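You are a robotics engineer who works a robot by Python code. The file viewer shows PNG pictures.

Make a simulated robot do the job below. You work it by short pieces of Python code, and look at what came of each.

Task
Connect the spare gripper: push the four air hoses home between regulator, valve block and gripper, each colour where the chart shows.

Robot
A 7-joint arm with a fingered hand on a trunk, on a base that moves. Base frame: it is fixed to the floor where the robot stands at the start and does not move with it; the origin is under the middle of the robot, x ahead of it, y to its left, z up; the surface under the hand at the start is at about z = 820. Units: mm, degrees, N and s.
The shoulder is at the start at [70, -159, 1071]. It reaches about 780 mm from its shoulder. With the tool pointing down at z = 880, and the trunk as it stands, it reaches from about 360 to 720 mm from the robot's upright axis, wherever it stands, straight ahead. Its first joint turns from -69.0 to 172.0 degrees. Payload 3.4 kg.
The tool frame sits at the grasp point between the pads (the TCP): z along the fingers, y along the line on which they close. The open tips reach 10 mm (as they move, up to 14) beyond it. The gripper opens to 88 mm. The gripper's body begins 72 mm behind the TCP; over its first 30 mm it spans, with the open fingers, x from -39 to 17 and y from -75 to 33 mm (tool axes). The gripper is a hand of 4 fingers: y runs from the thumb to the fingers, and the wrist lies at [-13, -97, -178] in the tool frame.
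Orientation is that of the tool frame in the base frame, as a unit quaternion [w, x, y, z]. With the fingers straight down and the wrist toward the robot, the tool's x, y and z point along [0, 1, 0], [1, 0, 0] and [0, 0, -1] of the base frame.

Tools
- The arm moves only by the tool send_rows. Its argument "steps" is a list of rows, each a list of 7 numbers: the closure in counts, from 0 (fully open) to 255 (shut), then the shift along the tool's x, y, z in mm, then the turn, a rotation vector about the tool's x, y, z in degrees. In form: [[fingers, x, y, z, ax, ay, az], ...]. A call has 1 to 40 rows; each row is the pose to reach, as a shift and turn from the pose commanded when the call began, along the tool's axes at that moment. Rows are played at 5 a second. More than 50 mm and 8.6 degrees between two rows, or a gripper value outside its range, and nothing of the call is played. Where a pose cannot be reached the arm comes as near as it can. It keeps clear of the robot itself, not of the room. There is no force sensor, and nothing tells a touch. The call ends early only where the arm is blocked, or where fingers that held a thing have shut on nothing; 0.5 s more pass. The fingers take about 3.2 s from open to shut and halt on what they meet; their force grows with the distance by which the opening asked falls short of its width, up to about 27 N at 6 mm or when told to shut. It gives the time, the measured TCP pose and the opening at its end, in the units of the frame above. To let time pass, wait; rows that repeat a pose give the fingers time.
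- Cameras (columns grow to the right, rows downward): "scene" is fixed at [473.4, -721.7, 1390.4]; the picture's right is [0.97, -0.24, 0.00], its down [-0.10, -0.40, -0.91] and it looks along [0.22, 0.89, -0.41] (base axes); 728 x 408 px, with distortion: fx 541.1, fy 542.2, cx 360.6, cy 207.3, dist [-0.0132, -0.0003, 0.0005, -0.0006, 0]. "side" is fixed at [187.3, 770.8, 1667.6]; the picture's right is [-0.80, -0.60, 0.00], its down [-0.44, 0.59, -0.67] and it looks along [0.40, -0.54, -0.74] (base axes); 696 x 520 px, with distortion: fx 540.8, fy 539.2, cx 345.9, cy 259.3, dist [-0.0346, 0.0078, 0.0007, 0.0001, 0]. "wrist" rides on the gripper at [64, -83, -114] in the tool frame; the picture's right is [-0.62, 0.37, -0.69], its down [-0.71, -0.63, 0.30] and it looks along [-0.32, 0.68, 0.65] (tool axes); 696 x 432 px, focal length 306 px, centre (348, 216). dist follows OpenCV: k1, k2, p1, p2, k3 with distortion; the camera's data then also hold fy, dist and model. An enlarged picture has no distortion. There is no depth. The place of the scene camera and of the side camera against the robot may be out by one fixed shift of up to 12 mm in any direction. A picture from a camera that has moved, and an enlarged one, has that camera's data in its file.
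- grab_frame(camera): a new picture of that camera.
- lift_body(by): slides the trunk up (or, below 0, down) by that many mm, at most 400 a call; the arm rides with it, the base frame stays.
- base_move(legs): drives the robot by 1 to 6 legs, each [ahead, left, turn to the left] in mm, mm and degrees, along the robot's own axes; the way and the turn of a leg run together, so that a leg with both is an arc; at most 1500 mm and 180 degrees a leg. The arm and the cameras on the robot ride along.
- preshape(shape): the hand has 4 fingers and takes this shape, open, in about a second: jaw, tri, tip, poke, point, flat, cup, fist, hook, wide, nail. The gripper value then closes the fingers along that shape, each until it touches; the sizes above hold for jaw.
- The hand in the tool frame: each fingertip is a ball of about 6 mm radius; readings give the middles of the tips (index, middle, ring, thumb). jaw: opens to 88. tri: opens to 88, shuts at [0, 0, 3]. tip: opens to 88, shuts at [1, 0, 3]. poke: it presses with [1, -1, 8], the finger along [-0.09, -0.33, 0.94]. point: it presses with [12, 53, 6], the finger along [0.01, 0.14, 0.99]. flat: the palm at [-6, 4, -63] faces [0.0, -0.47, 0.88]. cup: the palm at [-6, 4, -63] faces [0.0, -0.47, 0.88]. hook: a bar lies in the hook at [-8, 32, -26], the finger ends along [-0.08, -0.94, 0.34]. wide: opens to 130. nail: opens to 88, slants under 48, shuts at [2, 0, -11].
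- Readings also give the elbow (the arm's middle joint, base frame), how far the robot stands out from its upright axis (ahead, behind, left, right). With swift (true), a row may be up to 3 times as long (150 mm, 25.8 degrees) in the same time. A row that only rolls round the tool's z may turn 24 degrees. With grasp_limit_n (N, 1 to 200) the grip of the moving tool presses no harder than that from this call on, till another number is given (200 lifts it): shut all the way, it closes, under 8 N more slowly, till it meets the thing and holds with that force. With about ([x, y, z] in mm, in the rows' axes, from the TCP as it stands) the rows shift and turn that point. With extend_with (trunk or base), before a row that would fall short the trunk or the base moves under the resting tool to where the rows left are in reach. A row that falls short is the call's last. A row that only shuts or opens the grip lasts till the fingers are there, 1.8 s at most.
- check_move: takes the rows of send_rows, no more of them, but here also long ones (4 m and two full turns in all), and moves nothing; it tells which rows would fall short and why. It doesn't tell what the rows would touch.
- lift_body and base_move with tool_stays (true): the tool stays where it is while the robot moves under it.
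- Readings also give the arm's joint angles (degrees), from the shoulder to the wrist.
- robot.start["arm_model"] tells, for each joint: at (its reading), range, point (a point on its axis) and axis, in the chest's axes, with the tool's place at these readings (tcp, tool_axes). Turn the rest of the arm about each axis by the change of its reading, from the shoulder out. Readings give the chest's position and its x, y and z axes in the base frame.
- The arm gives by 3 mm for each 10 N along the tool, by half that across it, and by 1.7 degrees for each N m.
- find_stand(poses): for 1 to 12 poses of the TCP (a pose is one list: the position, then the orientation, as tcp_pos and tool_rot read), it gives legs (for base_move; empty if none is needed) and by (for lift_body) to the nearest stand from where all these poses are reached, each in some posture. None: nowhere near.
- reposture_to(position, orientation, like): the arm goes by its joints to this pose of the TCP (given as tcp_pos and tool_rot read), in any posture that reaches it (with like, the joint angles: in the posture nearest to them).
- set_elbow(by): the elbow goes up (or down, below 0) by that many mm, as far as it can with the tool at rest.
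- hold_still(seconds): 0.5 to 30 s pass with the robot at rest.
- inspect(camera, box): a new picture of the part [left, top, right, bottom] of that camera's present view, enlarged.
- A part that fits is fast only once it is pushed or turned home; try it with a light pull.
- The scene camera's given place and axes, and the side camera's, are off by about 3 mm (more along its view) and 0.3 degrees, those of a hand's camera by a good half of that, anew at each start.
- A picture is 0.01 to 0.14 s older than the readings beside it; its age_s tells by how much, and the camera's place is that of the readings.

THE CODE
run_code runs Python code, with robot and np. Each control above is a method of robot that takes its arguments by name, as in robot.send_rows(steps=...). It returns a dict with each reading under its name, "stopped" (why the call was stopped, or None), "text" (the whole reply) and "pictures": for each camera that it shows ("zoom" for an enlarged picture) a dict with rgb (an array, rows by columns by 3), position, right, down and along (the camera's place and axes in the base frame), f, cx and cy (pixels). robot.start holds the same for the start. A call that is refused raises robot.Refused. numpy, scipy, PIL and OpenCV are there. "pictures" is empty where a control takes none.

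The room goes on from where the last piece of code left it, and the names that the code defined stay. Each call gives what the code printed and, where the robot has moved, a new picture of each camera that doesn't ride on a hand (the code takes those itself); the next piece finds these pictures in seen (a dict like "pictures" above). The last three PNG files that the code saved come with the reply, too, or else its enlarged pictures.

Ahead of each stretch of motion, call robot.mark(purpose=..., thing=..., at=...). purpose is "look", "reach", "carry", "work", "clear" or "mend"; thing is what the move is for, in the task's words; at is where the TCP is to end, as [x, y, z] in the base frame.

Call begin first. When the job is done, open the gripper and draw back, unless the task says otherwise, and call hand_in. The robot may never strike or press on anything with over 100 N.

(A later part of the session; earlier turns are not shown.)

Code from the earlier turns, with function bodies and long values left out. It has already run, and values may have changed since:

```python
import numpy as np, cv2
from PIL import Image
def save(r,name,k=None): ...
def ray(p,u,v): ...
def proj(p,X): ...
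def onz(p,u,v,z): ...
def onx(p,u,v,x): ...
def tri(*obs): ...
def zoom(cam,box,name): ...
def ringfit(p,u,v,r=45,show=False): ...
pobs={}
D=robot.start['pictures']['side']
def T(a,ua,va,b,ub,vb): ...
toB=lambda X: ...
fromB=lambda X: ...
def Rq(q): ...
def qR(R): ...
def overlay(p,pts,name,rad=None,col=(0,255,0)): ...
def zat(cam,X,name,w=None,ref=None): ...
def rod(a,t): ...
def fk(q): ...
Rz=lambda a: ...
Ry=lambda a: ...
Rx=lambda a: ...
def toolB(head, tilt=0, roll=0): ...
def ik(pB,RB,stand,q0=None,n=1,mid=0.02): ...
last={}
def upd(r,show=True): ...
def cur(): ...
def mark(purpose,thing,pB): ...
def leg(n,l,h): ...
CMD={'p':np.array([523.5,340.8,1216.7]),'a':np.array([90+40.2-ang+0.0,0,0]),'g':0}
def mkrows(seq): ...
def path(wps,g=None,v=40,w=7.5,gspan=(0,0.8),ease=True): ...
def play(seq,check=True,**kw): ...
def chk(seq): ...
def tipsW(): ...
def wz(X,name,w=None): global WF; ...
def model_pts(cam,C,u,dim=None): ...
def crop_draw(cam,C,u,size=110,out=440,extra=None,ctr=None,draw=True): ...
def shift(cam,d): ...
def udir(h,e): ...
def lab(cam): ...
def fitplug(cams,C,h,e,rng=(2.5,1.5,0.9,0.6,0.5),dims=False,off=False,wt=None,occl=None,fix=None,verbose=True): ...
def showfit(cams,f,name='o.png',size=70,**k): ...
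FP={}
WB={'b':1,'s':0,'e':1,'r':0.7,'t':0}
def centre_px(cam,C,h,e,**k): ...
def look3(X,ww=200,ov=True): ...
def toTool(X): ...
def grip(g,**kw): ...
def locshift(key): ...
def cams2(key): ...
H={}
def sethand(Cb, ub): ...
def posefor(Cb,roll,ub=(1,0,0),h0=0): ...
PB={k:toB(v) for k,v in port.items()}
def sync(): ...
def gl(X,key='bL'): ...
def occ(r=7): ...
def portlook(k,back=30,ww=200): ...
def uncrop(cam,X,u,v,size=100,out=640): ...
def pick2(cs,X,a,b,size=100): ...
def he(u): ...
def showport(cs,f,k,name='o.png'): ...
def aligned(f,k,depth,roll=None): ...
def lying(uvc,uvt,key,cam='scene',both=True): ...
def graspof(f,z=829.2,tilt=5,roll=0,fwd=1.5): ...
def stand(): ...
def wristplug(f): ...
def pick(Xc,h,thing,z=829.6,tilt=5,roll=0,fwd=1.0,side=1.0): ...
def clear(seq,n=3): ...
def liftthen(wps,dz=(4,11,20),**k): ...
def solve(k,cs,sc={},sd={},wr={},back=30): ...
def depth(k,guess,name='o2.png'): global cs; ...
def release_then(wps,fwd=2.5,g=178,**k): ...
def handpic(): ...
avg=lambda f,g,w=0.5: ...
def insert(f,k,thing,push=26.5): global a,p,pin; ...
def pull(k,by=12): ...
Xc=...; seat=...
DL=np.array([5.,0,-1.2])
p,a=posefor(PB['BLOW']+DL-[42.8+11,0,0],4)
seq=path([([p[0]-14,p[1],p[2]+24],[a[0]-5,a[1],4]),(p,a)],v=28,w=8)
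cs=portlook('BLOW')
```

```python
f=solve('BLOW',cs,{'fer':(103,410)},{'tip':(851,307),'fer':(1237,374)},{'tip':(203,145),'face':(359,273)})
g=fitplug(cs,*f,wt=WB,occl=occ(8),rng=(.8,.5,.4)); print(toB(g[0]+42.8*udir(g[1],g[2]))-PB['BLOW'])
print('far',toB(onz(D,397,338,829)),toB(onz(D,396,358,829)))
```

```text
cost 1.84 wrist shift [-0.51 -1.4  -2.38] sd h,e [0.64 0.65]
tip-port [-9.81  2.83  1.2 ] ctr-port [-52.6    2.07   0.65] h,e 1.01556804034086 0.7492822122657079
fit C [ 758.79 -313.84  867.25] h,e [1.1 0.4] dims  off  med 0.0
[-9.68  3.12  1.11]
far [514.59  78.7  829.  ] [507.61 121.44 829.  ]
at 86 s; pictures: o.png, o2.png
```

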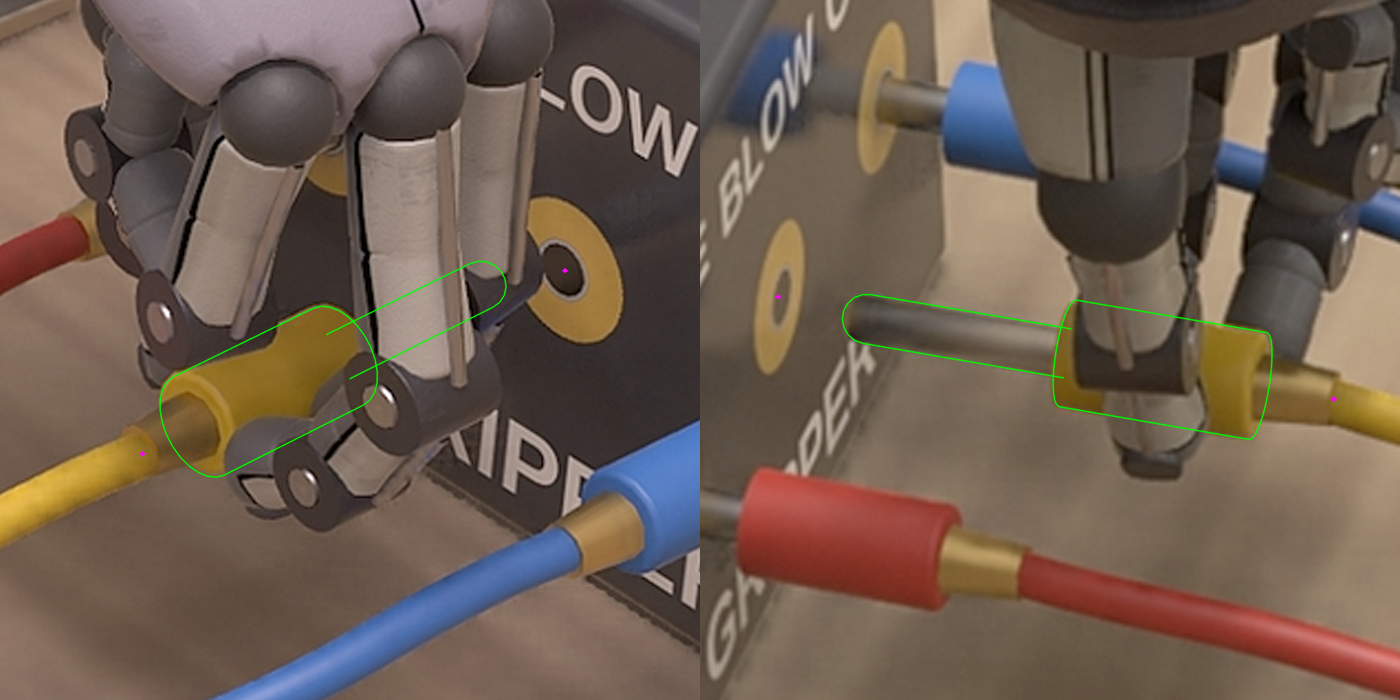

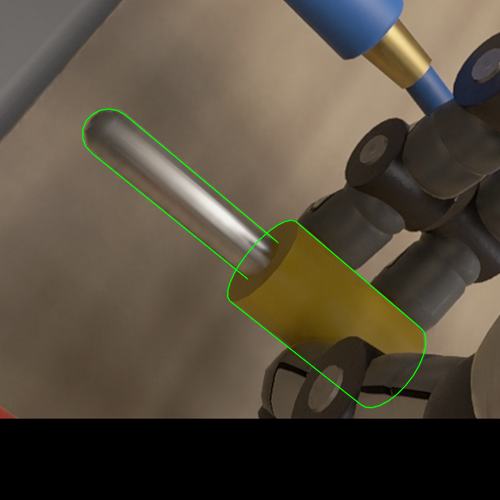

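```python
if insert(avg(f,g),'BLOW','yellow hose',27):
    g=pull('BLOW',12)
```

```text
in hand {'c': array([ 2.16, -3.3 ,  4.08]), 'u': array([ 1.  , -0.08,  0.04])}
stopped None t 88.1 tcpB [ 777.99 -319.87  867.7 ] w 8.9 q [141.6, 42.1, -7.7, 83.7, 108.4, 62.1, -57.8] 
 tips [[7.9, 10.0, 3.2], [-8.3, 10.9, 3.0], [-21.1, -4.0, -55.8], [0.1, -11.9, 3.0]] elbowB [ 518.92 -244.6  1212.9 ] xaxis [ 1.   -0.08  0.04] zaxis [ 0.04  0.07 -1.  ]
 rows 6 meas-cmd [ 0.1  -0.36 -1.31] [ 0.3  -0.13  0.21] chest z 1071.5
tip-port [ 7.08  0.19 -0.44] ctr-port [-35.72   0.19  -0.44] h,e 0.0 0.0
stopped None t 89.7 tcpB [ 792.34 -319.74  867.1 ] w 8.8 q [136.8, 42.0, -4.2, 77.2, 110.6, 64.0, -60.7] 
 tips [[7.9, 10.0, 3.2], [-8.3, 10.9, 3.0], [-21.1, -4.0, -55.8], [-2.9, -11.8, 2.3]] elbowB [ 527.88 -236.64 1202.4 ] xaxis [ 1.   -0.09  0.03] zaxis [ 0.04  0.07 -1.  ]
 rows 6 meas-cmd [-5.54 -0.43 -2.13] [ 0.25  0.14 -0.37] chest z 1071.4
t: 89.7
tcp_pos: [854.4, -6.2, 867.1]
tool_rot: [-0.039, 0.989, 0.144, 0.011]
grip_width: 8.8
shape: tri
fingertips: [[7.9, 10.0, 3.2], [-8.3, 10.9, 3.0], [-21.1, -4.0, -55.8], [-2.9, -11.8, 2.3]]
joint angles: [136.8, 42.0, -4.2, 77.2, 110.6, 64.0, -60.7]
elbow: [577.9, -26.1, 1202.4]
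joints allow a turn about the tool's z of: [50.0, -80.0]
trunk travel left (down, up): [-693.0, 147.0]
robot x, y, heading: [180.6, 88.1, 40.1]
stands out: [568.0, 240.0, 253.0, 552.0]
chest position: [177.9, 88.7, 1071.4]
chest axes: [[0.7645, 0.6446, 0.0011], [-0.6446, 0.7645, 0.001], [-0.0002, -0.0015, 1.0]]
tip-port [18.85 -0.6   0.33] ctr-port [-23.95  -0.6    0.33] h,e 0.0 0.0
stopped None t 91.0 tcpB [ 787.03 -319.57  867.5 ] w 7.3 q [139.4, 41.2, -6.9, 80.6, 110.7, 62.1, -59.4] 
 tips [[7.1, 10.0, 4.0], [-8.3, 10.9, 3.0], [-21.1, -4.0, -55.8], [1.5, -11.9, 2.4]] elbowB [ 524.3  -238.88 1213.  ] xaxis [ 1.   -0.08  0.04] zaxis [ 0.05  0.07 -1.  ]
 rows 4 meas-cmd [ 1.14 -0.27 -1.73] [ 0.4  -0.26 -0.13] chest z 1071.5
tip-port [18.96  0.69 -0.05] ctr-port [-23.84   0.69  -0.05] h,e 0.0 0.0
at 91 s; pictures: scene, side, w1.png, o.png, o3.png
```

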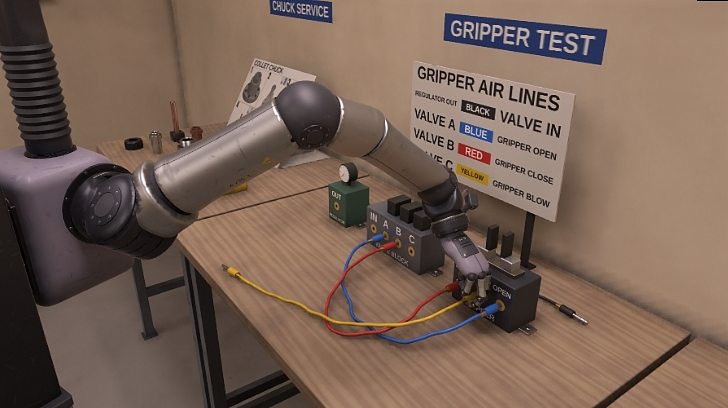

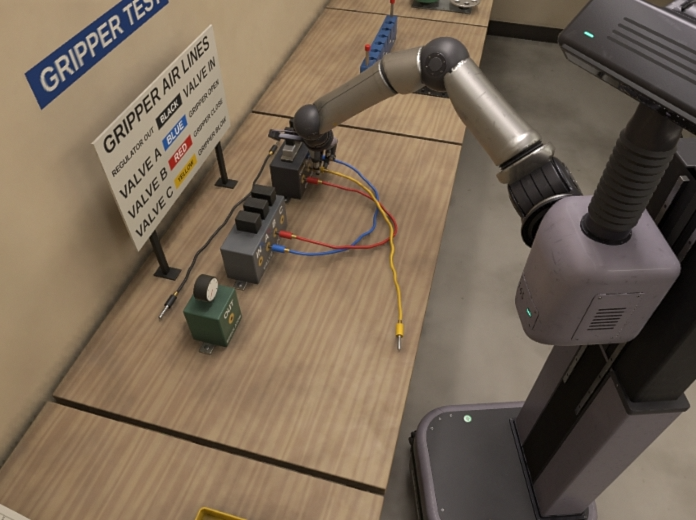

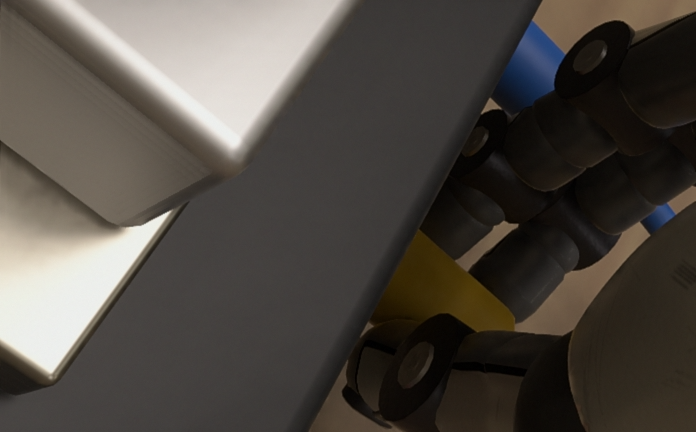

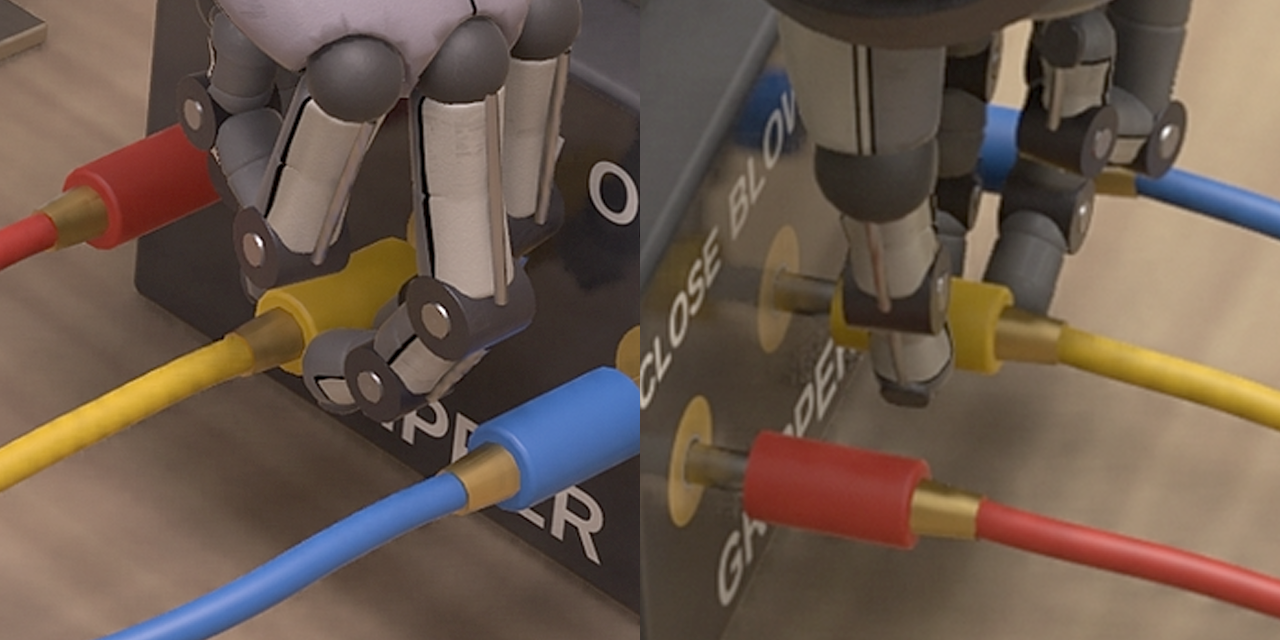

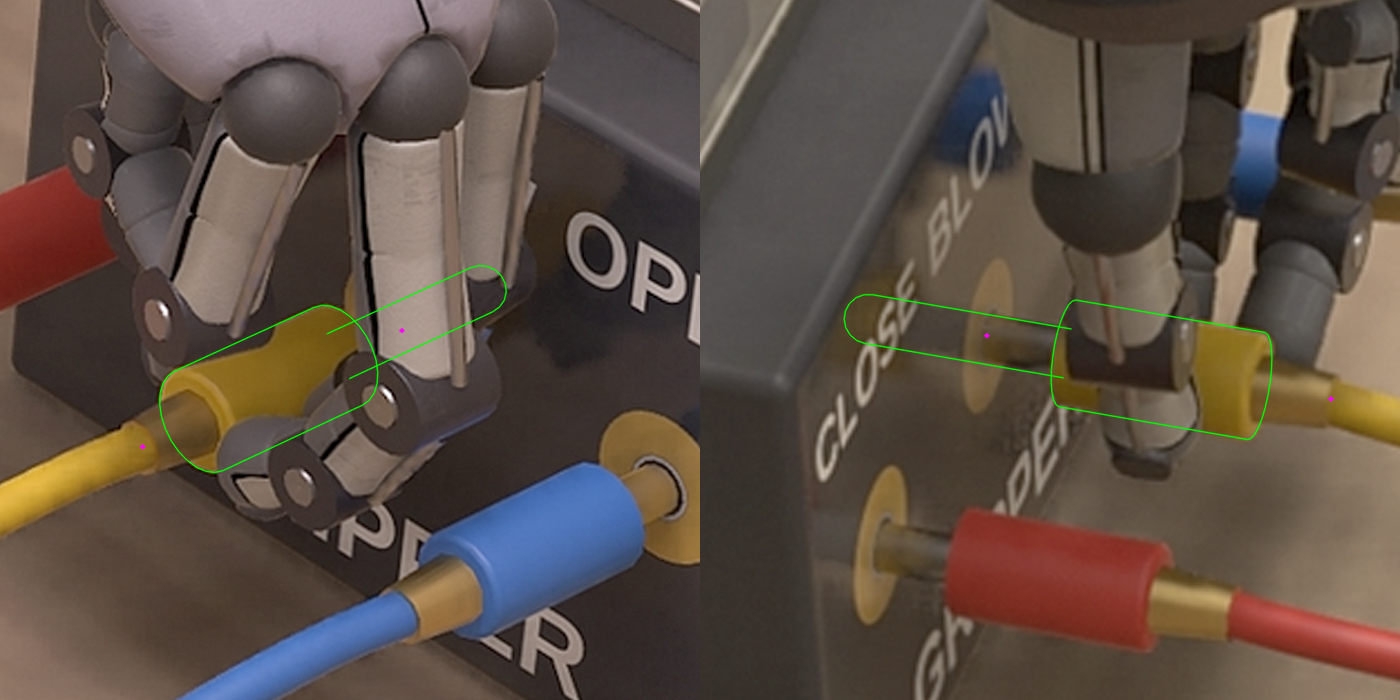

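```python
pobs['yM']=pobs['yL'];FP['yM']=FP['yL']*0.6+FP['yR']*0.4
f=lying((400,329),(399,349),'yM',cam='side',both=False)
DL=np.array([2.5,-1.6,-1.5])
pg,ag=graspof(f)
seq=release_then([([680,-130,935],[46,4,2]),(pg+[10,-12,50],ag-[6,0,0]),(pg+[0,0,16],ag),(pg,ag)],g=190,v=45,w=8)
clear(seq);t=chk(seq)
s0=stand()
for dz in (0,60,100,140): print(dz,ik(pg,toolB(*ag),(*s0[:3],1071+dz),[131,10,40,135,60,59,-31])[0])
```

```text
fit C [512.11  61.55 828.87] h,e [100.03   0.  ] dims  off  med 0.005
[(('pipi', 'gblock'), (15.9, 0)), (('thumb', 'gblock'), (27.2, 0)), (('thumb', 'jaws'), (28.6, 0))]
19 would fall short: row 13, 14, 15, 16, 17, 18, 19 (row 13: joint 4 at its end (1 is at the shoulder); short by 10.0 mm and 2.0 degrees; the last pose is in reach with the trunk moved by 100.0 mm; with extend_with the robot looks for a place from which the rows are in reach)
fingertips at the last pose, as now bent (base frame): [[462.0, 254.0, 825.0], [471.0, 242.0, 824.0], [468.0, 219.0, 882.0], [447.0, 238.0, 825.0]]
0 (np.float64(42.1), 0, array([108.,  35.,  58., 144.,  53.,  83., -54.]), array([ 586., -170., 1132.]))
60 (np.float64(20.6), 0, array([106.,  26.,  39., 144.,  33.,  78., -36.]), array([ 593., -131., 1183.]))
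100 (np.float64(0.0), 1, array([107.,  15.,  28., 143.,  23.,  76., -20.]), array([ 591.,  -82., 1227.]))
140 (np.float64(0.0), 7, array([ 98.,  14.,  26., 137.,  18.,  77., -20.]), array([ 596.,  -79., 1225.]))
at 91 s; pictures: scene, side, h1.png, h2.png, o.png
```

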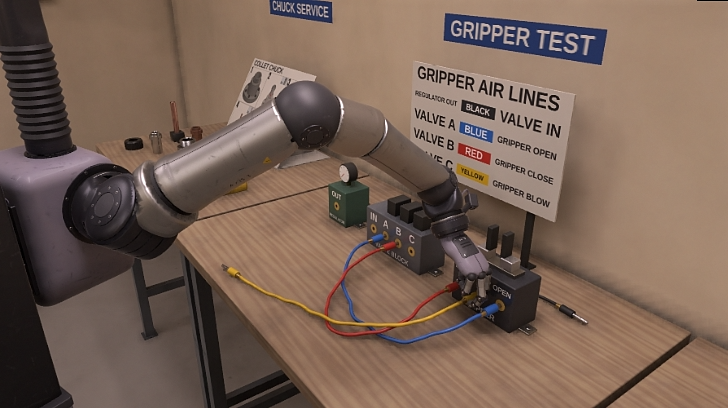

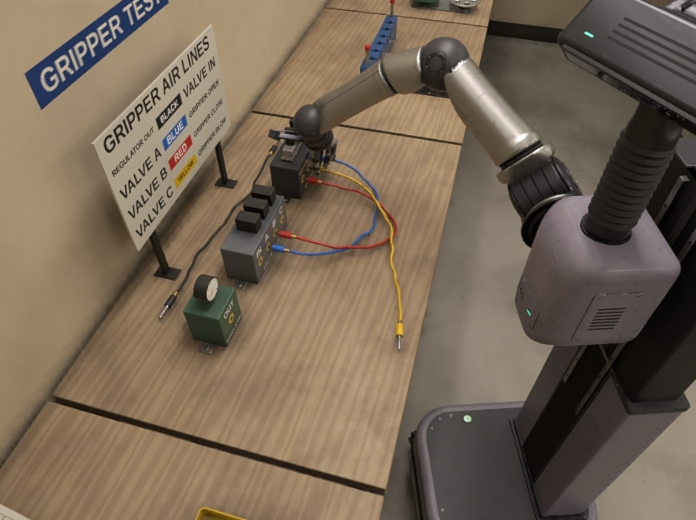

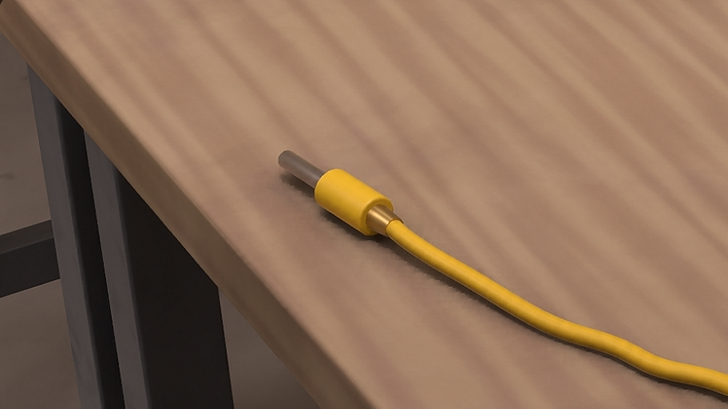

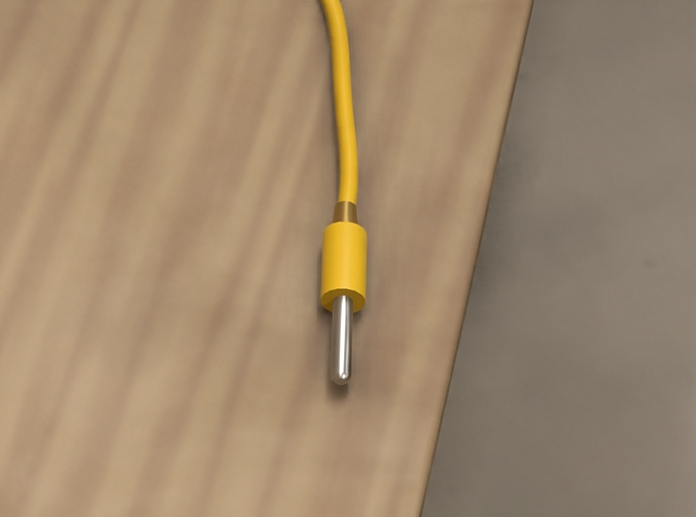

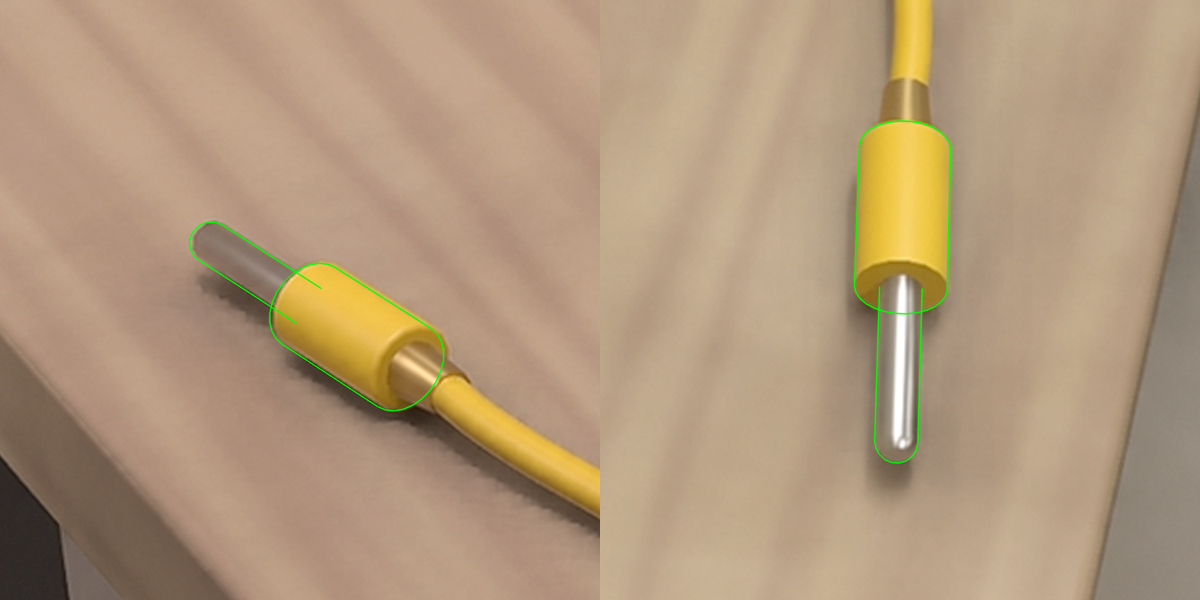

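```python
st=(132,-20,18.5,1071)
o1=ik(pg,toolB(*ag),st,[131,10,40,135,60,59,-31])[0];o2=ik((800,-132,869),toolB(-5,2,8),st,[126,33,26,81,111,77,-38])[0];print(o1,o2)
if o1[0]<1 and o2[0]<1 and o1[1]>6:
    seq=release_then([(CMD['p']+[-12,6,48],CMD['a']+[4,0,0])],g=190,v=30)
    mark('clear','yellow hose',seq[-1][0]); r=play(seq)
    def basemove(n,l,h):
        b0=np.array(last['robot x, y, heading']);r=upd(robot.base_move(legs=[leg(n,l,h)]));b1=np.array(last['robot x, y, heading'])
        dR=Rz(b1[2]-b0[2]); CMD['p']=toB(dR@(fromB(CMD['p'])-[b0[0],b0[1],0])+[b1[0],b1[1],0]); CMD['a']=CMD['a']+[b1[2]-b0[2],0,0]
        print(stand(),'meas-cmd',cur()[0]-CMD['p']);return r
    mark('reach','yellow hose',pg); r=basemove(*st[:3])
    seq=path([([630,-140,925],[48,4,2]),(pg+[8,-12,50],ag-[6,0,0]),(pg+[0,0,16],ag)],v=45,w=8)
    t=chk(seq)
    if 'every row' in t: r=play(seq); Xc=wristplug(f)
```

```text
(np.float64(0.0), 4, array([126.,  29.,  40., 140.,  47.,  62., -47.]), array([ 492., -191., 1204.])) (np.float64(0.0), 30, array([109.,  24.,  34.,  47., 112.,  85., -54.]), array([ 522., -161., 1133.]))
at 91 s; pictures: none, as the robot has not moved
```

```python
for st in [(130,-60,18.5,1071),(150,-80,18.5,1071),(160,-30,0,1071),(180,-30,-5,1071),(170,-50,8,1071),(200,15,-5,1071),(200,15,18.5,1211)]:
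    print(st,ik(pg,toolB(*ag),st,[131,10,40,135,60,59,-31])[0][:3],ik(pg+[0,0,50],toolB(*ag),st,[131,10,40,135,60,59,-31])[0][:2],ik((800,-132,869),toolB(-5,2,8),st,[126,33,26,81,111,77,-38])[0][:3])
```

```text
(130, -60, 18.5, 1071) (np.float64(0.0), 10, array([123.,  22.,  46., 134.,  52.,  63., -47.])) (np.float64(0.0), 9) (np.float64(0.0), 26, array([105.,  18.,  37.,  40., 112.,  89., -54.]))
(150, -80, 18.5, 1071) (np.float64(0.0), 11, array([120.,  18.,  50., 133.,  54.,  67., -45.])) (np.float64(0.0), 9) (np.float64(0.0), 28, array([109.,  18.,  35.,  50., 114.,  87., -47.]))
(160, -30, 0, 1071) (np.float64(0.0), 13, array([114.,  11.,  59., 131.,  51.,  66., -55.])) (np.float64(0.0), 11) (np.float64(0.0), 19, array([ 95.,  -4.,  53.,  21., 100.,  94., -62.]))
(180, -30, -5, 1071) (np.float64(0.0), 13, array([109.,   7.,  64., 131.,  50.,  71., -57.])) (np.float64(0.0), 11) (np.float64(0.0), 16, array([ 97.,  -7.,  55.,  29.,  99.,  94., -58.]))
(170, -50, 8, 1071) (np.float64(0.0), 10, array([116.,  13.,  56., 134.,  52.,  69., -48.])) (np.float64(0.0), 8) (np.float64(0.0), 27, array([107.,  10.,  41.,  49., 112.,  88., -49.]))
(200, 15, -5, 1071) (np.float64(0.0), 3, array([115.,  13.,  58., 141.,  46.,  69., -51.])) (np.float64(0.0), 1) (np.float64(0.0), 27, array([107.,   4.,  46.,  52., 107.,  87., -51.]))
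(200, 15, 18.5, 1211) (np.float64(0.0), 8, array([ 98.,  15.,  27., 136.,  18.,  77., -20.])) (np.float64(2.6), 0) (np.float64(0.0), 47, array([103.,  34.,  30.,  71., 101.,  68., -35.]))
at 91 s; pictures: none, as the robot has not moved
```

```python
st=(148,-75,18.5)
seq=release_then([(CMD['p']+[-16,30,52],CMD['a']+[8,0,0])],g=190,v=30)
print(clear(seq))
mark('clear','yellow hose',seq[-1][0]); r=play(seq)
def basemove(n,l,h):
    b0=np.array(last['robot x, y, heading']);r=upd(robot.base_move(legs=[leg(n,l,h)]));b1=np.array(last['robot x, y, heading'])
    dR=Rz(b1[2]-b0[2]); CMD['p']=toB(dR@(fromB(CMD['p'])-[b0[0],b0[1],0])+[b1[0],b1[1],0]); CMD['a']=CMD['a']+[b1[2]-b0[2],0,0]
    print(stand(),'meas-cmd',cur()[0]-CMD['p']);return r
mark('reach','yellow hose',pg); r=basemove(*st[:3])
seq=path([([625,-150,920],[52,4,2]),(pg+[8,-12,50],ag-[6,0,0]),(pg+[0,0,16],ag)],v=45,w=8)
t=chk(seq)
if 'every row' in t: r=play(seq); Xc=wristplug(f)
```

```text
[(('pipi', 'gblock'), (15.9, 0)), (('thumb', 'gblock'), (27.2, 0)), (('thumb', 'jaws'), (28.6, 0))]
15.9
stopped None t 92.9 tcpB [ 768.64 -290.48  920.2 ] w 25.7 q [152.7, 38.6, -9.3, 91.8, 107.8, 64.0, -62.1] 
 tips [[7.0, 19.1, 4.3], [-6.3, 19.1, 3.0], [-21.3, -5.4, -47.5], [-0.4, -19.5, 2.6]] elbowB [ 490.14 -237.43 1251.3 ] xaxis [1.   0.06 0.04] zaxis [ 0.03  0.07 -1.  ]
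 rows 7 meas-cmd [-1.25 -1.17 -1.03] [-0.01 -0.12  0.01] chest z 1070.7
stopped None t 94.5 tcpB [ 716.55 -380.11  919.8 ] w 25.7 q [152.7, 38.7, -9.3, 91.8, 107.9, 64.0, -62.2] 
 tips [[7.0, 19.1, 4.3], [-6.3, 19.1, 3.0], [-21.3, -5.4, -47.5], [-0.4, -19.5, 2.6]] elbowB [ 436.88 -333.04 1251.7 ] xaxis [1.   0.05 0.04] zaxis [ 0.04  0.08 -1.  ]
(np.float64(149.37518674367723), np.float64(-75.04207876446097), np.float64(18.740024418889675), 1071.3) meas-cmd [-3.34 -2.22 -1.43]
14 every row is in reach
fingertips at the last pose, as now bent (base frame): [[470.0, 258.0, 840.0], [477.0, 246.0, 840.0], [465.0, 217.0, 889.0], [440.0, 232.0, 841.0]]
stopped None t 98.3 tcpB [513.75  56.89 844.7 ] w 25.7 q [141.5, 1.4, 37.3, 135.1, 59.6, 45.2, -30.4] 
 tips [[7.0, 19.1, 4.3], [-6.3, 19.1, 3.0], [-21.3, -5.4, -47.5], [-0.4, -19.5, 2.6]] elbowB [ 443.53 -130.09 1275.7 ] xaxis [-0.17  0.98  0.09] zaxis [-0.02  0.09 -1.  ]
 rows 14 meas-cmd [-1.12 -1.59 -0.5 ] [ 0.06  0.11 -0.47] chest z 1070.1
fit C [512.4   61.73 830.79] h,e [99.81  0.  ] dims  off  med 0.0
wrist says (cmd frame) [515.73  62.42 828.  ] minus fixed [ 3.62  0.87 -0.87] h 99.81063023272345
at 98 s; pictures: scene, side, w1.png, o.png
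```

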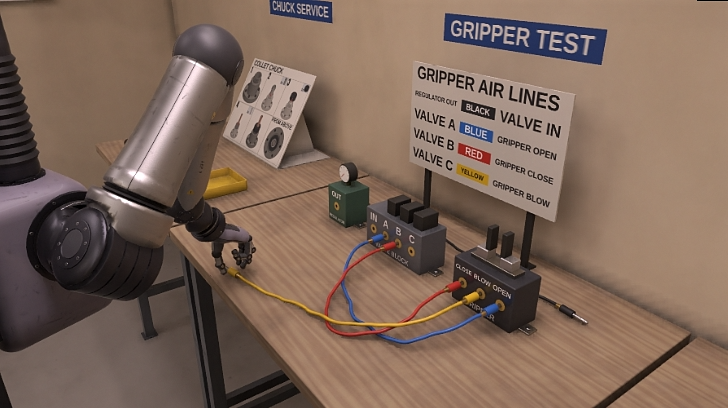

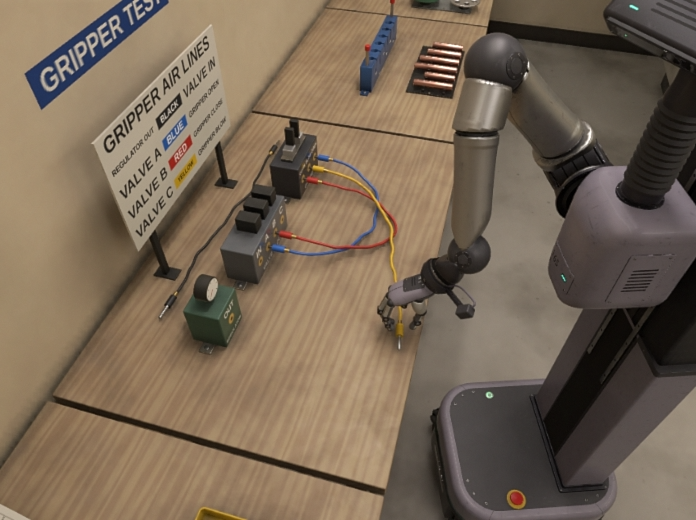

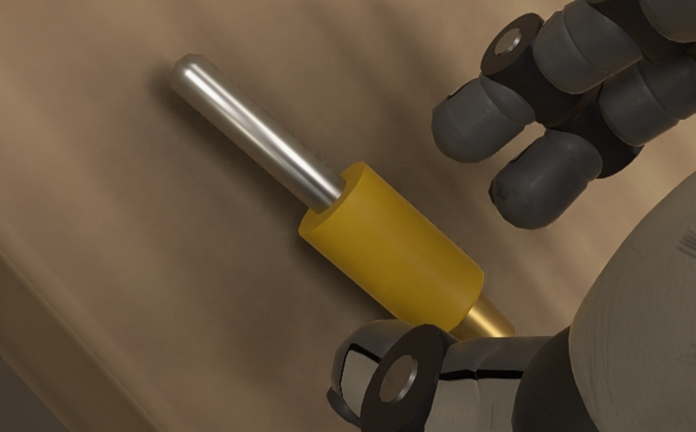

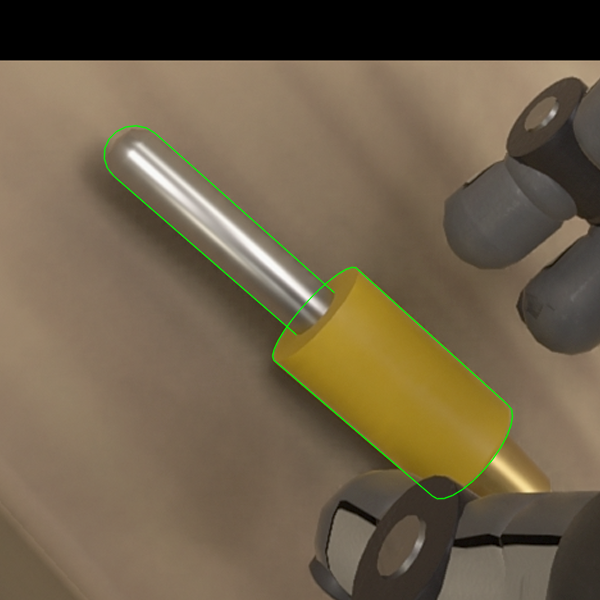

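```python
ims=[seat(k) for k in ('A','B','CLOSE','BLOW','OPEN')]
Image.fromarray(np.hstack(ims)).save('o5.png')
r=pick(Xc,100.2,'yellow hose',829.6,fwd=1.5,side=1.2)
w=handpic()
```

```text
A depth etc [19.63  0.05  0.01] [-0.25  0.31]
B depth etc [18.91  0.63 -0.03] [-0.97  0.44]
CLOSE depth etc [19.02  0.23 -0.33] [-0.25  0.83]
BLOW depth etc [18.96  0.27 -0.19] [-0.44  0.71]
OPEN depth etc [19.25  0.45 -0.26] [-0.69  0.52]
stopped None t 101.5 tcpB [516.66  58.54 829.  ] w 10.1 q [138.2, 0.6, 36.1, 133.8, 55.8, 46.1, -28.2] 
 tips [[6.5, 8.7, 3.0], [-7.2, 9.6, 2.0], [-20.8, -5.9, -52.8], [0.0, -12.8, 3.0]] elbowB [ 451.61 -121.34 1264.6 ] xaxis [-0.17  0.98  0.09] zaxis [-0.01  0.09 -1.  ]
 rows 5 meas-cmd [-0.51 -2.62 -0.6 ] [ 0.2  -0.08 -0.23] chest z 1070.1
at 101 s; pictures: scene, side, h2.png, o5.png, w1.png
```

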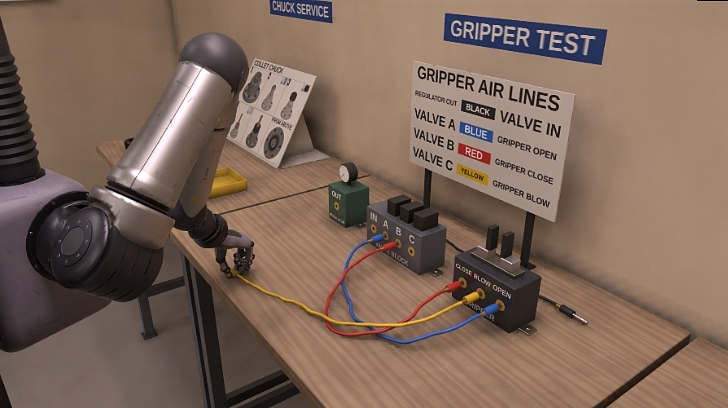

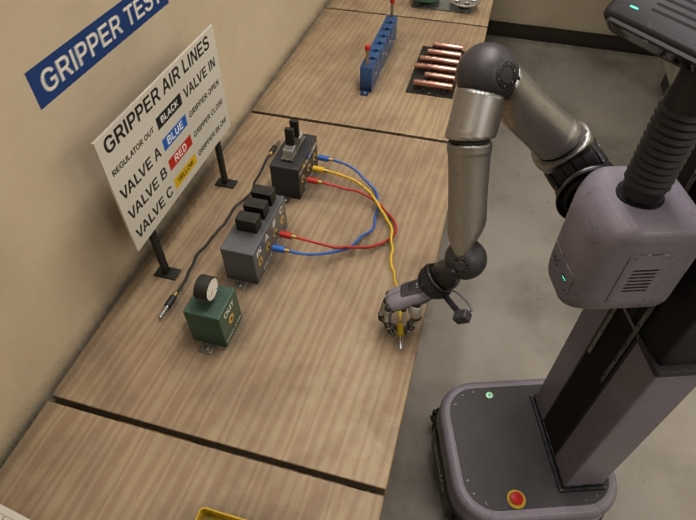

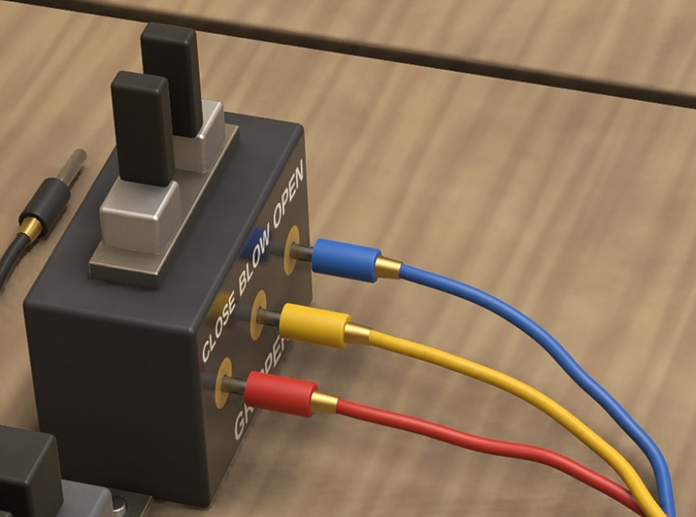

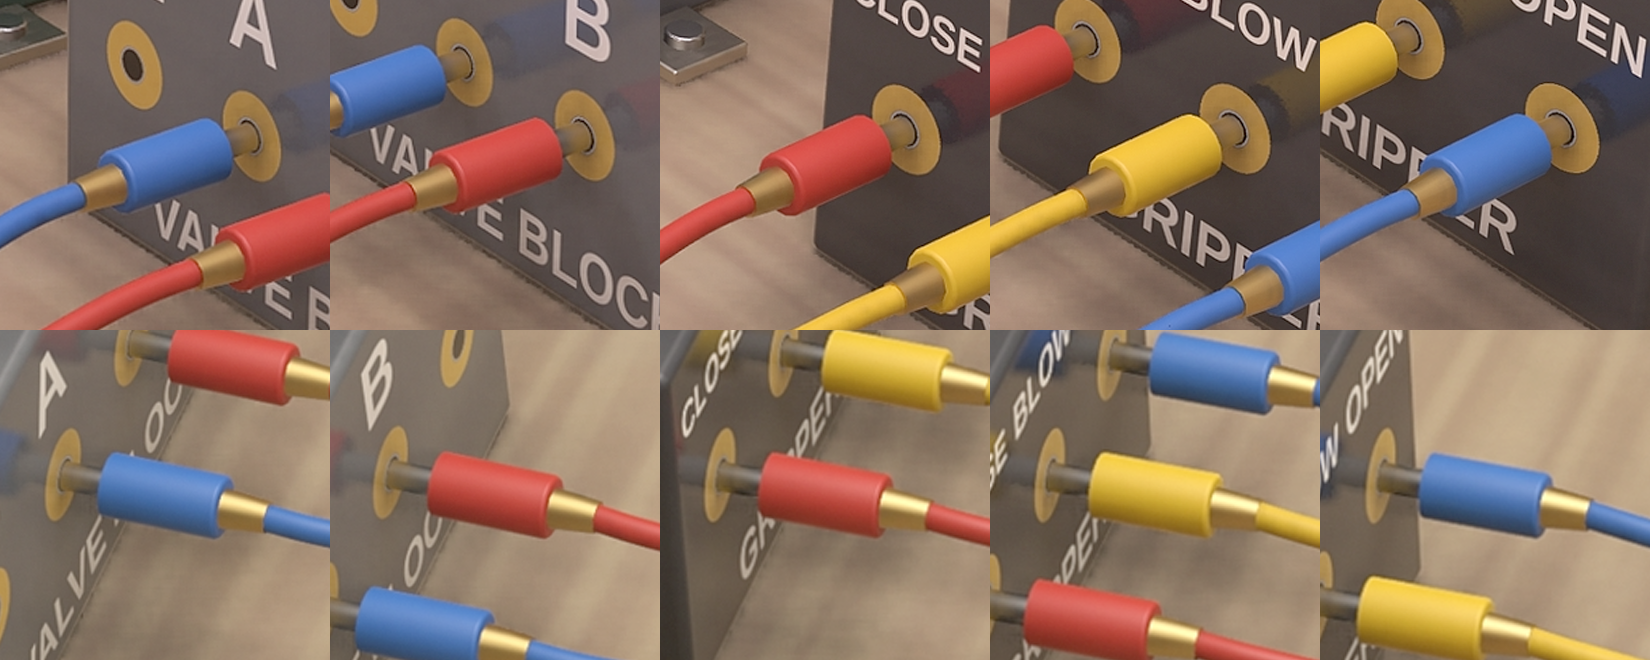

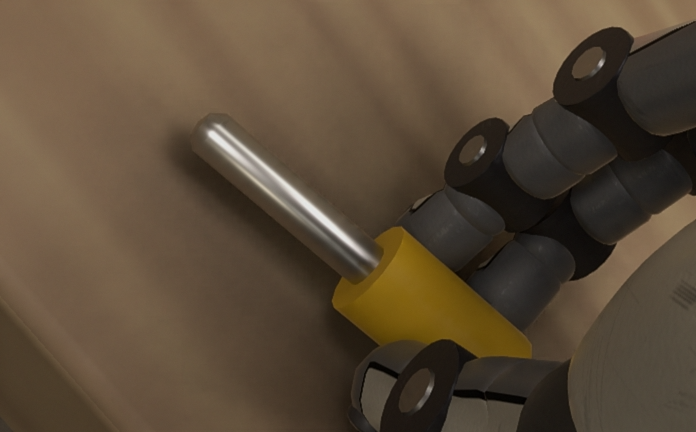

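```python
DL=np.array([6.,1,-1]);H.update(c=np.array([0,-2.0,4.6]),u=np.array([0.997,-0.075,0.045]))
p,a=posefor(PB['C']+DL-[42.8+11,0,0],11);print(p,a)
seq=liftthen([([600,25,888],[64,4,4]),([705,-80,900],[16,2,9]),([p[0]-14,p[1]+3,p[2]+14],[a[0]+2,a[1],11]),(p,a)],v=32,w=8)
t=chk(seq+[(p+[20,0,0],a,255),(p+[40,0,0],a,255)])
if clear(seq)>8 and 'every row' in t:
    mark('carry','yellow hose',p); r=play(seq); cs=portlook('C')
```

```text
[ 763.11 -131.53  869.82] [-4.38  1.75 11.  ]
21 every row is in reach
fingertips at the last pose, as now bent (base frame): [[804.0, 163.0, 865.0], [791.0, 158.0, 865.0], [775.0, 158.0, 920.0], [791.0, 182.0, 869.0]]
[(('pipi', 'valve'), (42.2, 18)), (('thumb', 'sol'), (44.5, 18)), (('mcpi', 'valve'), (44.8, 18))]
stopped None t 106.6 tcpB [ 762.48 -134.61  867.9 ] w 9.2 q [123.0, 18.0, 19.3, 70.5, 126.7, 74.4, -44.0] 
 tips [[7.2, 9.0, 4.6], [-8.1, 10.6, 3.3], [-20.9, -3.2, -54.4], [-0.1, -12.7, 2.3]] elbowB [ 514.11 -196.36 1195.2 ] xaxis [ 1.   -0.08  0.03] zaxis [ 0.05  0.19 -0.98]
 rows 19 meas-cmd [-0.62 -3.08 -1.92] [ 0.19 -0.2  -0.03] chest z 1069.6
at 107 s; pictures: scene, side, h2.png, w1.png, o.png
```

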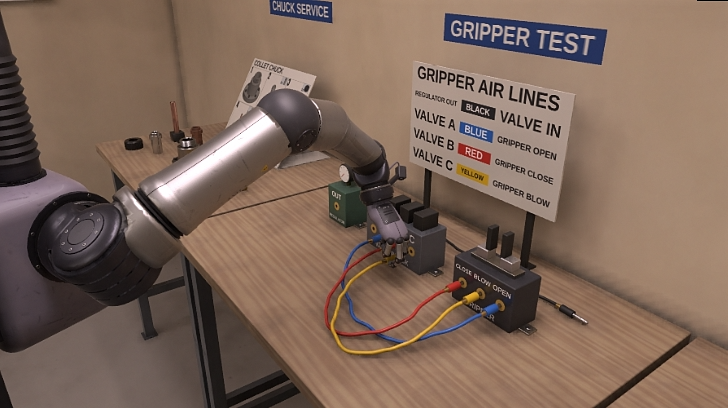

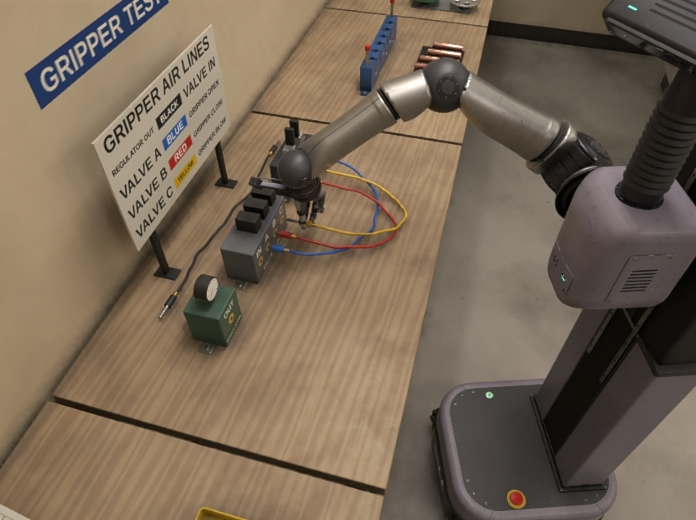

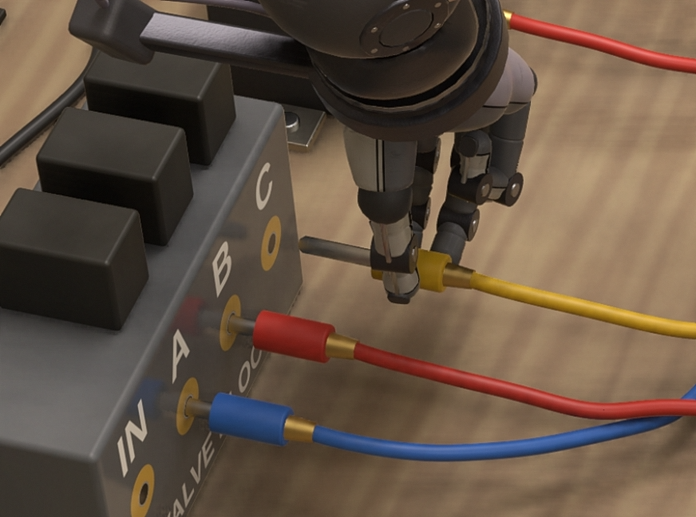

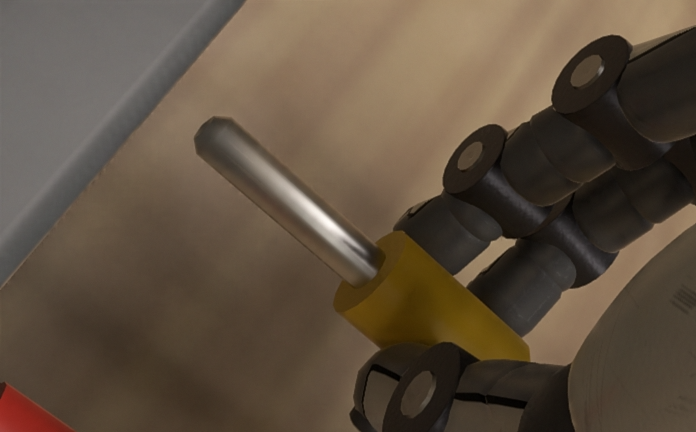

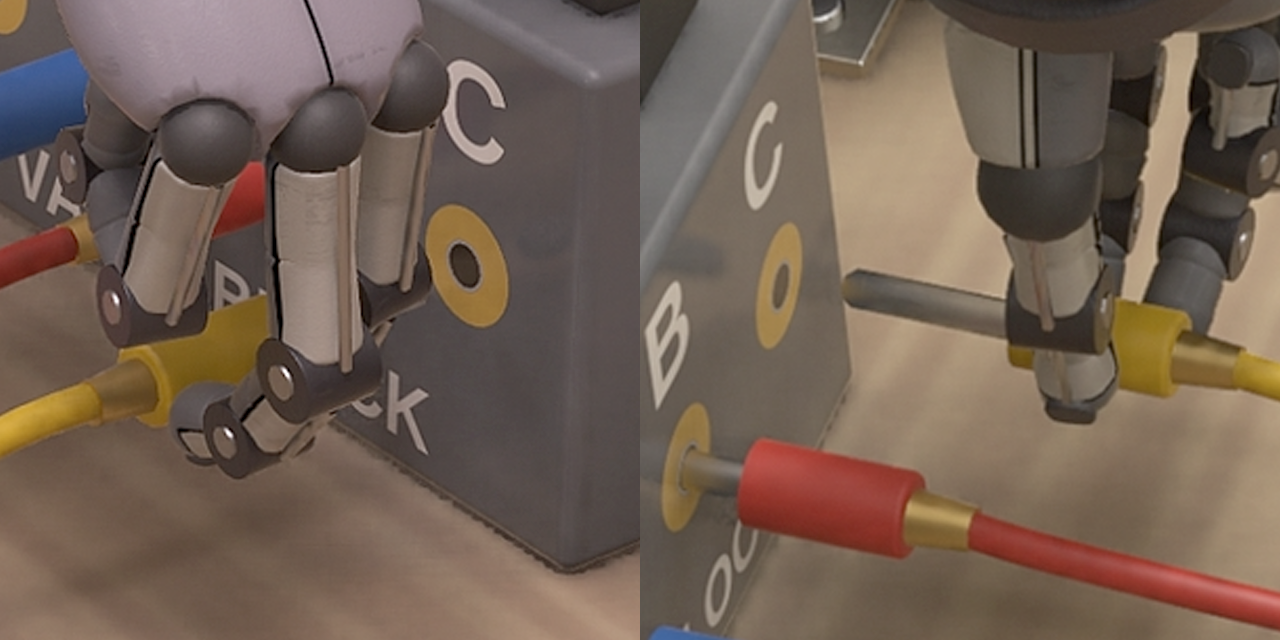

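```python
f=solve('C',cs,{'fer':(92,402)},{'tip':(861,289),'fer':(1238,368)},{'tip':(218,140),'face':(371,273)})
g=fitplug(cs,*f,wt=WB,occl=occ(8),rng=(.8,.5,.4)); print(toB(g[0]+42.8*udir(g[1],g[2]))-PB['C'])
```

```text
cost 2.76 wrist shift [ 0.12 -0.63 -3.97] sd h,e [0.5  0.61]
tip-port [-9.83 -1.92  0.79] ctr-port [-52.62  -0.95   0.74] h,e -1.291644469193396 0.07730880433101045
fit C [ 758.66 -130.59  867.48] h,e [-0.88  0.22] dims  off  med 0.0
[-9.81 -1.53  0.96]
at 107 s; pictures: o.png, o2.png
```

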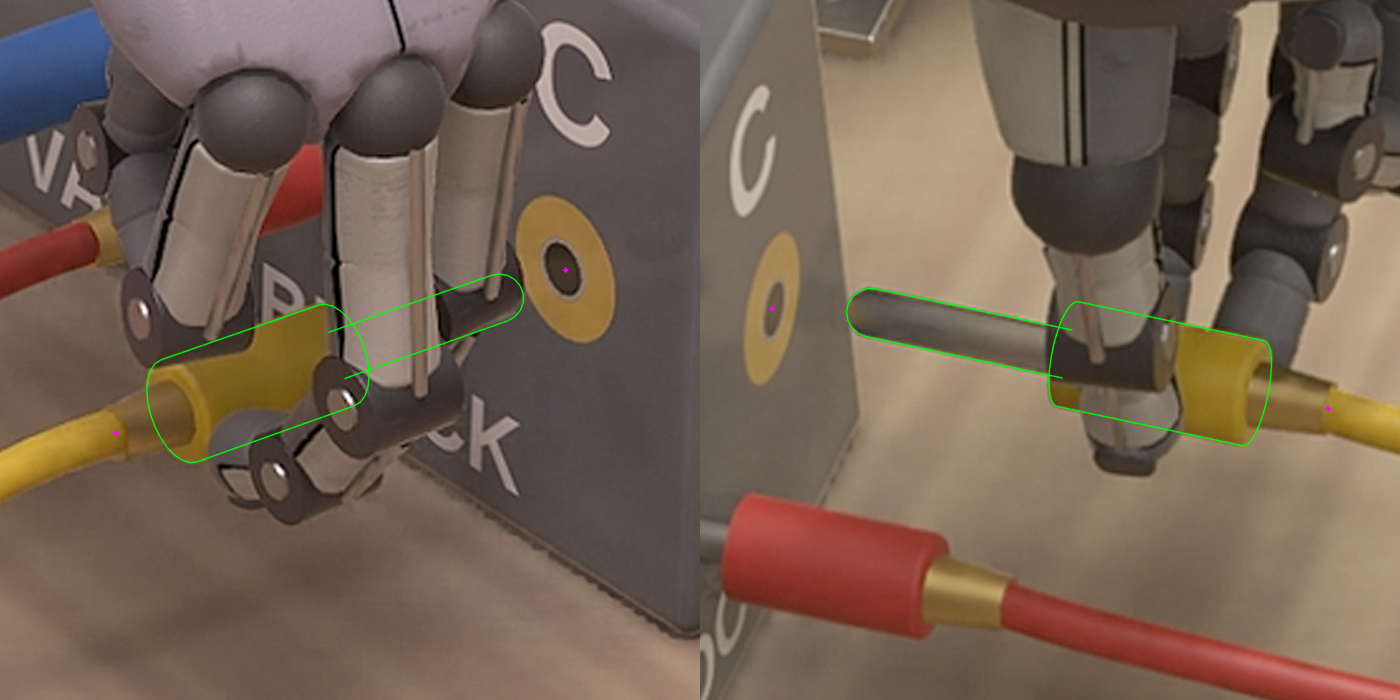

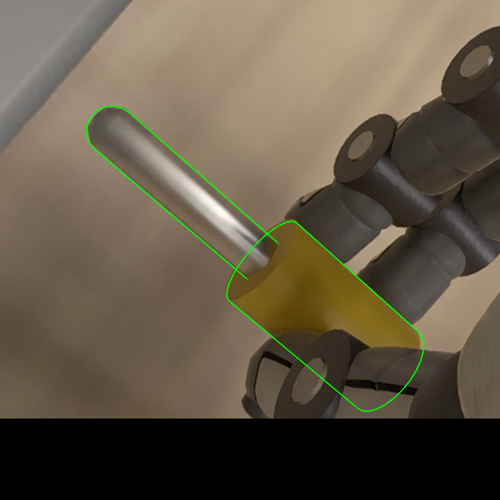

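```python
if insert(avg(f,g,0.7),'C','yellow hose',27.5):
    g=pull('C',12.5)
```

```text
in hand {'c': array([ 1.28, -1.36,  3.72]), 'u': array([ 1.  , -0.06,  0.04])}
stopped None t 108.2 tcpB [ 778.22 -133.41  868.2 ] w 9.2 q [119.6, 17.2, 20.3, 63.8, 127.1, 76.2, -47.4] 
 tips [[7.2, 9.0, 4.6], [-8.1, 10.6, 3.3], [-20.9, -3.2, -54.4], [1.0, -11.8, 1.4]] elbowB [ 520.67 -191.75 1180.3 ] xaxis [ 1.   -0.07  0.03] zaxis [ 0.04  0.19 -0.98]
 rows 6 meas-cmd [-1.74 -2.75 -0.84] [ 0.22 -0.2  -0.43] chest z 1069.6
tip-port [5.87 0.71 0.65] ctr-port [-36.93   0.71   0.65] h,e 0.0 0.0
stopped None t 109.7 tcpB [ 796.22 -133.86  868.  ] w 9.1 q [114.8, 16.1, 21.5, 54.5, 127.8, 79.0, -51.6] 
 tips [[7.4, 9.5, 4.9], [-8.1, 10.6, 3.3], [-20.9, -3.2, -54.4], [-3.3, -11.8, 2.3]] elbowB [ 529.12 -183.69 1159.5 ] xaxis [ 1.   -0.07  0.03] zaxis [ 0.04  0.19 -0.98]
 rows 6 meas-cmd [-4.24 -3.14 -0.72] [ 0.15  0.06 -0.54] chest z 1071.1
t: 109.7
tcp_pos: [789.7, 168.1, 868.0]
tool_rot: [-0.098, 0.984, 0.151, -0.002]
grip_width: 9.1
shape: tri
fingertips: [[7.4, 9.5, 4.9], [-8.1, 10.6, 3.3], [-20.9, -3.2, -54.4], [-3.3, -11.8, 2.3]]
joint angles: [114.8, 16.1, 21.5, 54.5, 127.8, 79.0, -51.6]
elbow: [559.6, 23.6, 1159.5]
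joints allow a turn about the tool's z of: [20.0, -100.0]
trunk travel left (down, up): [-694.0, 146.0]
robot x, y, heading: [166.4, -15.1, 40.3]
stands out: [702.0, 254.0, 263.0, 312.0]
chest position: [164.1, -13.5, 1071.1]
chest axes: [[0.7645, 0.6447, 0.0007], [-0.6447, 0.7645, 0.0006], [-0.0001, -0.0009, 1.0]]
tip-port [19.01  0.16  0.17] ctr-port [-23.79   0.16   0.17] h,e 0.0 0.0
stopped None t 111.3 tcpB [ 790.34 -134.33  867.7 ] w 9.7 q [117.7, 17.0, 21.0, 60.2, 126.9, 77.0, -48.9] 
 tips [[7.9, 8.1, 4.4], [-8.1, 8.9, 2.2], [-20.9, -3.2, -54.4], [3.2, -13.2, 1.8]] elbowB [ 525.96 -187.06 1171.9 ] xaxis [ 1.   -0.07  0.03] zaxis [ 0.05  0.2  -0.98]
 rows 5 meas-cmd [ 2.37 -3.61 -1.02] [ 0.39 -0.48 -0.34] chest z 1070.1
tip-port [19.    0.9   0.25] ctr-port [-23.8    0.9    0.25] h,e 0.0 0.0
at 111 s; pictures: scene, side, w1.png, o.png, o3.png
```

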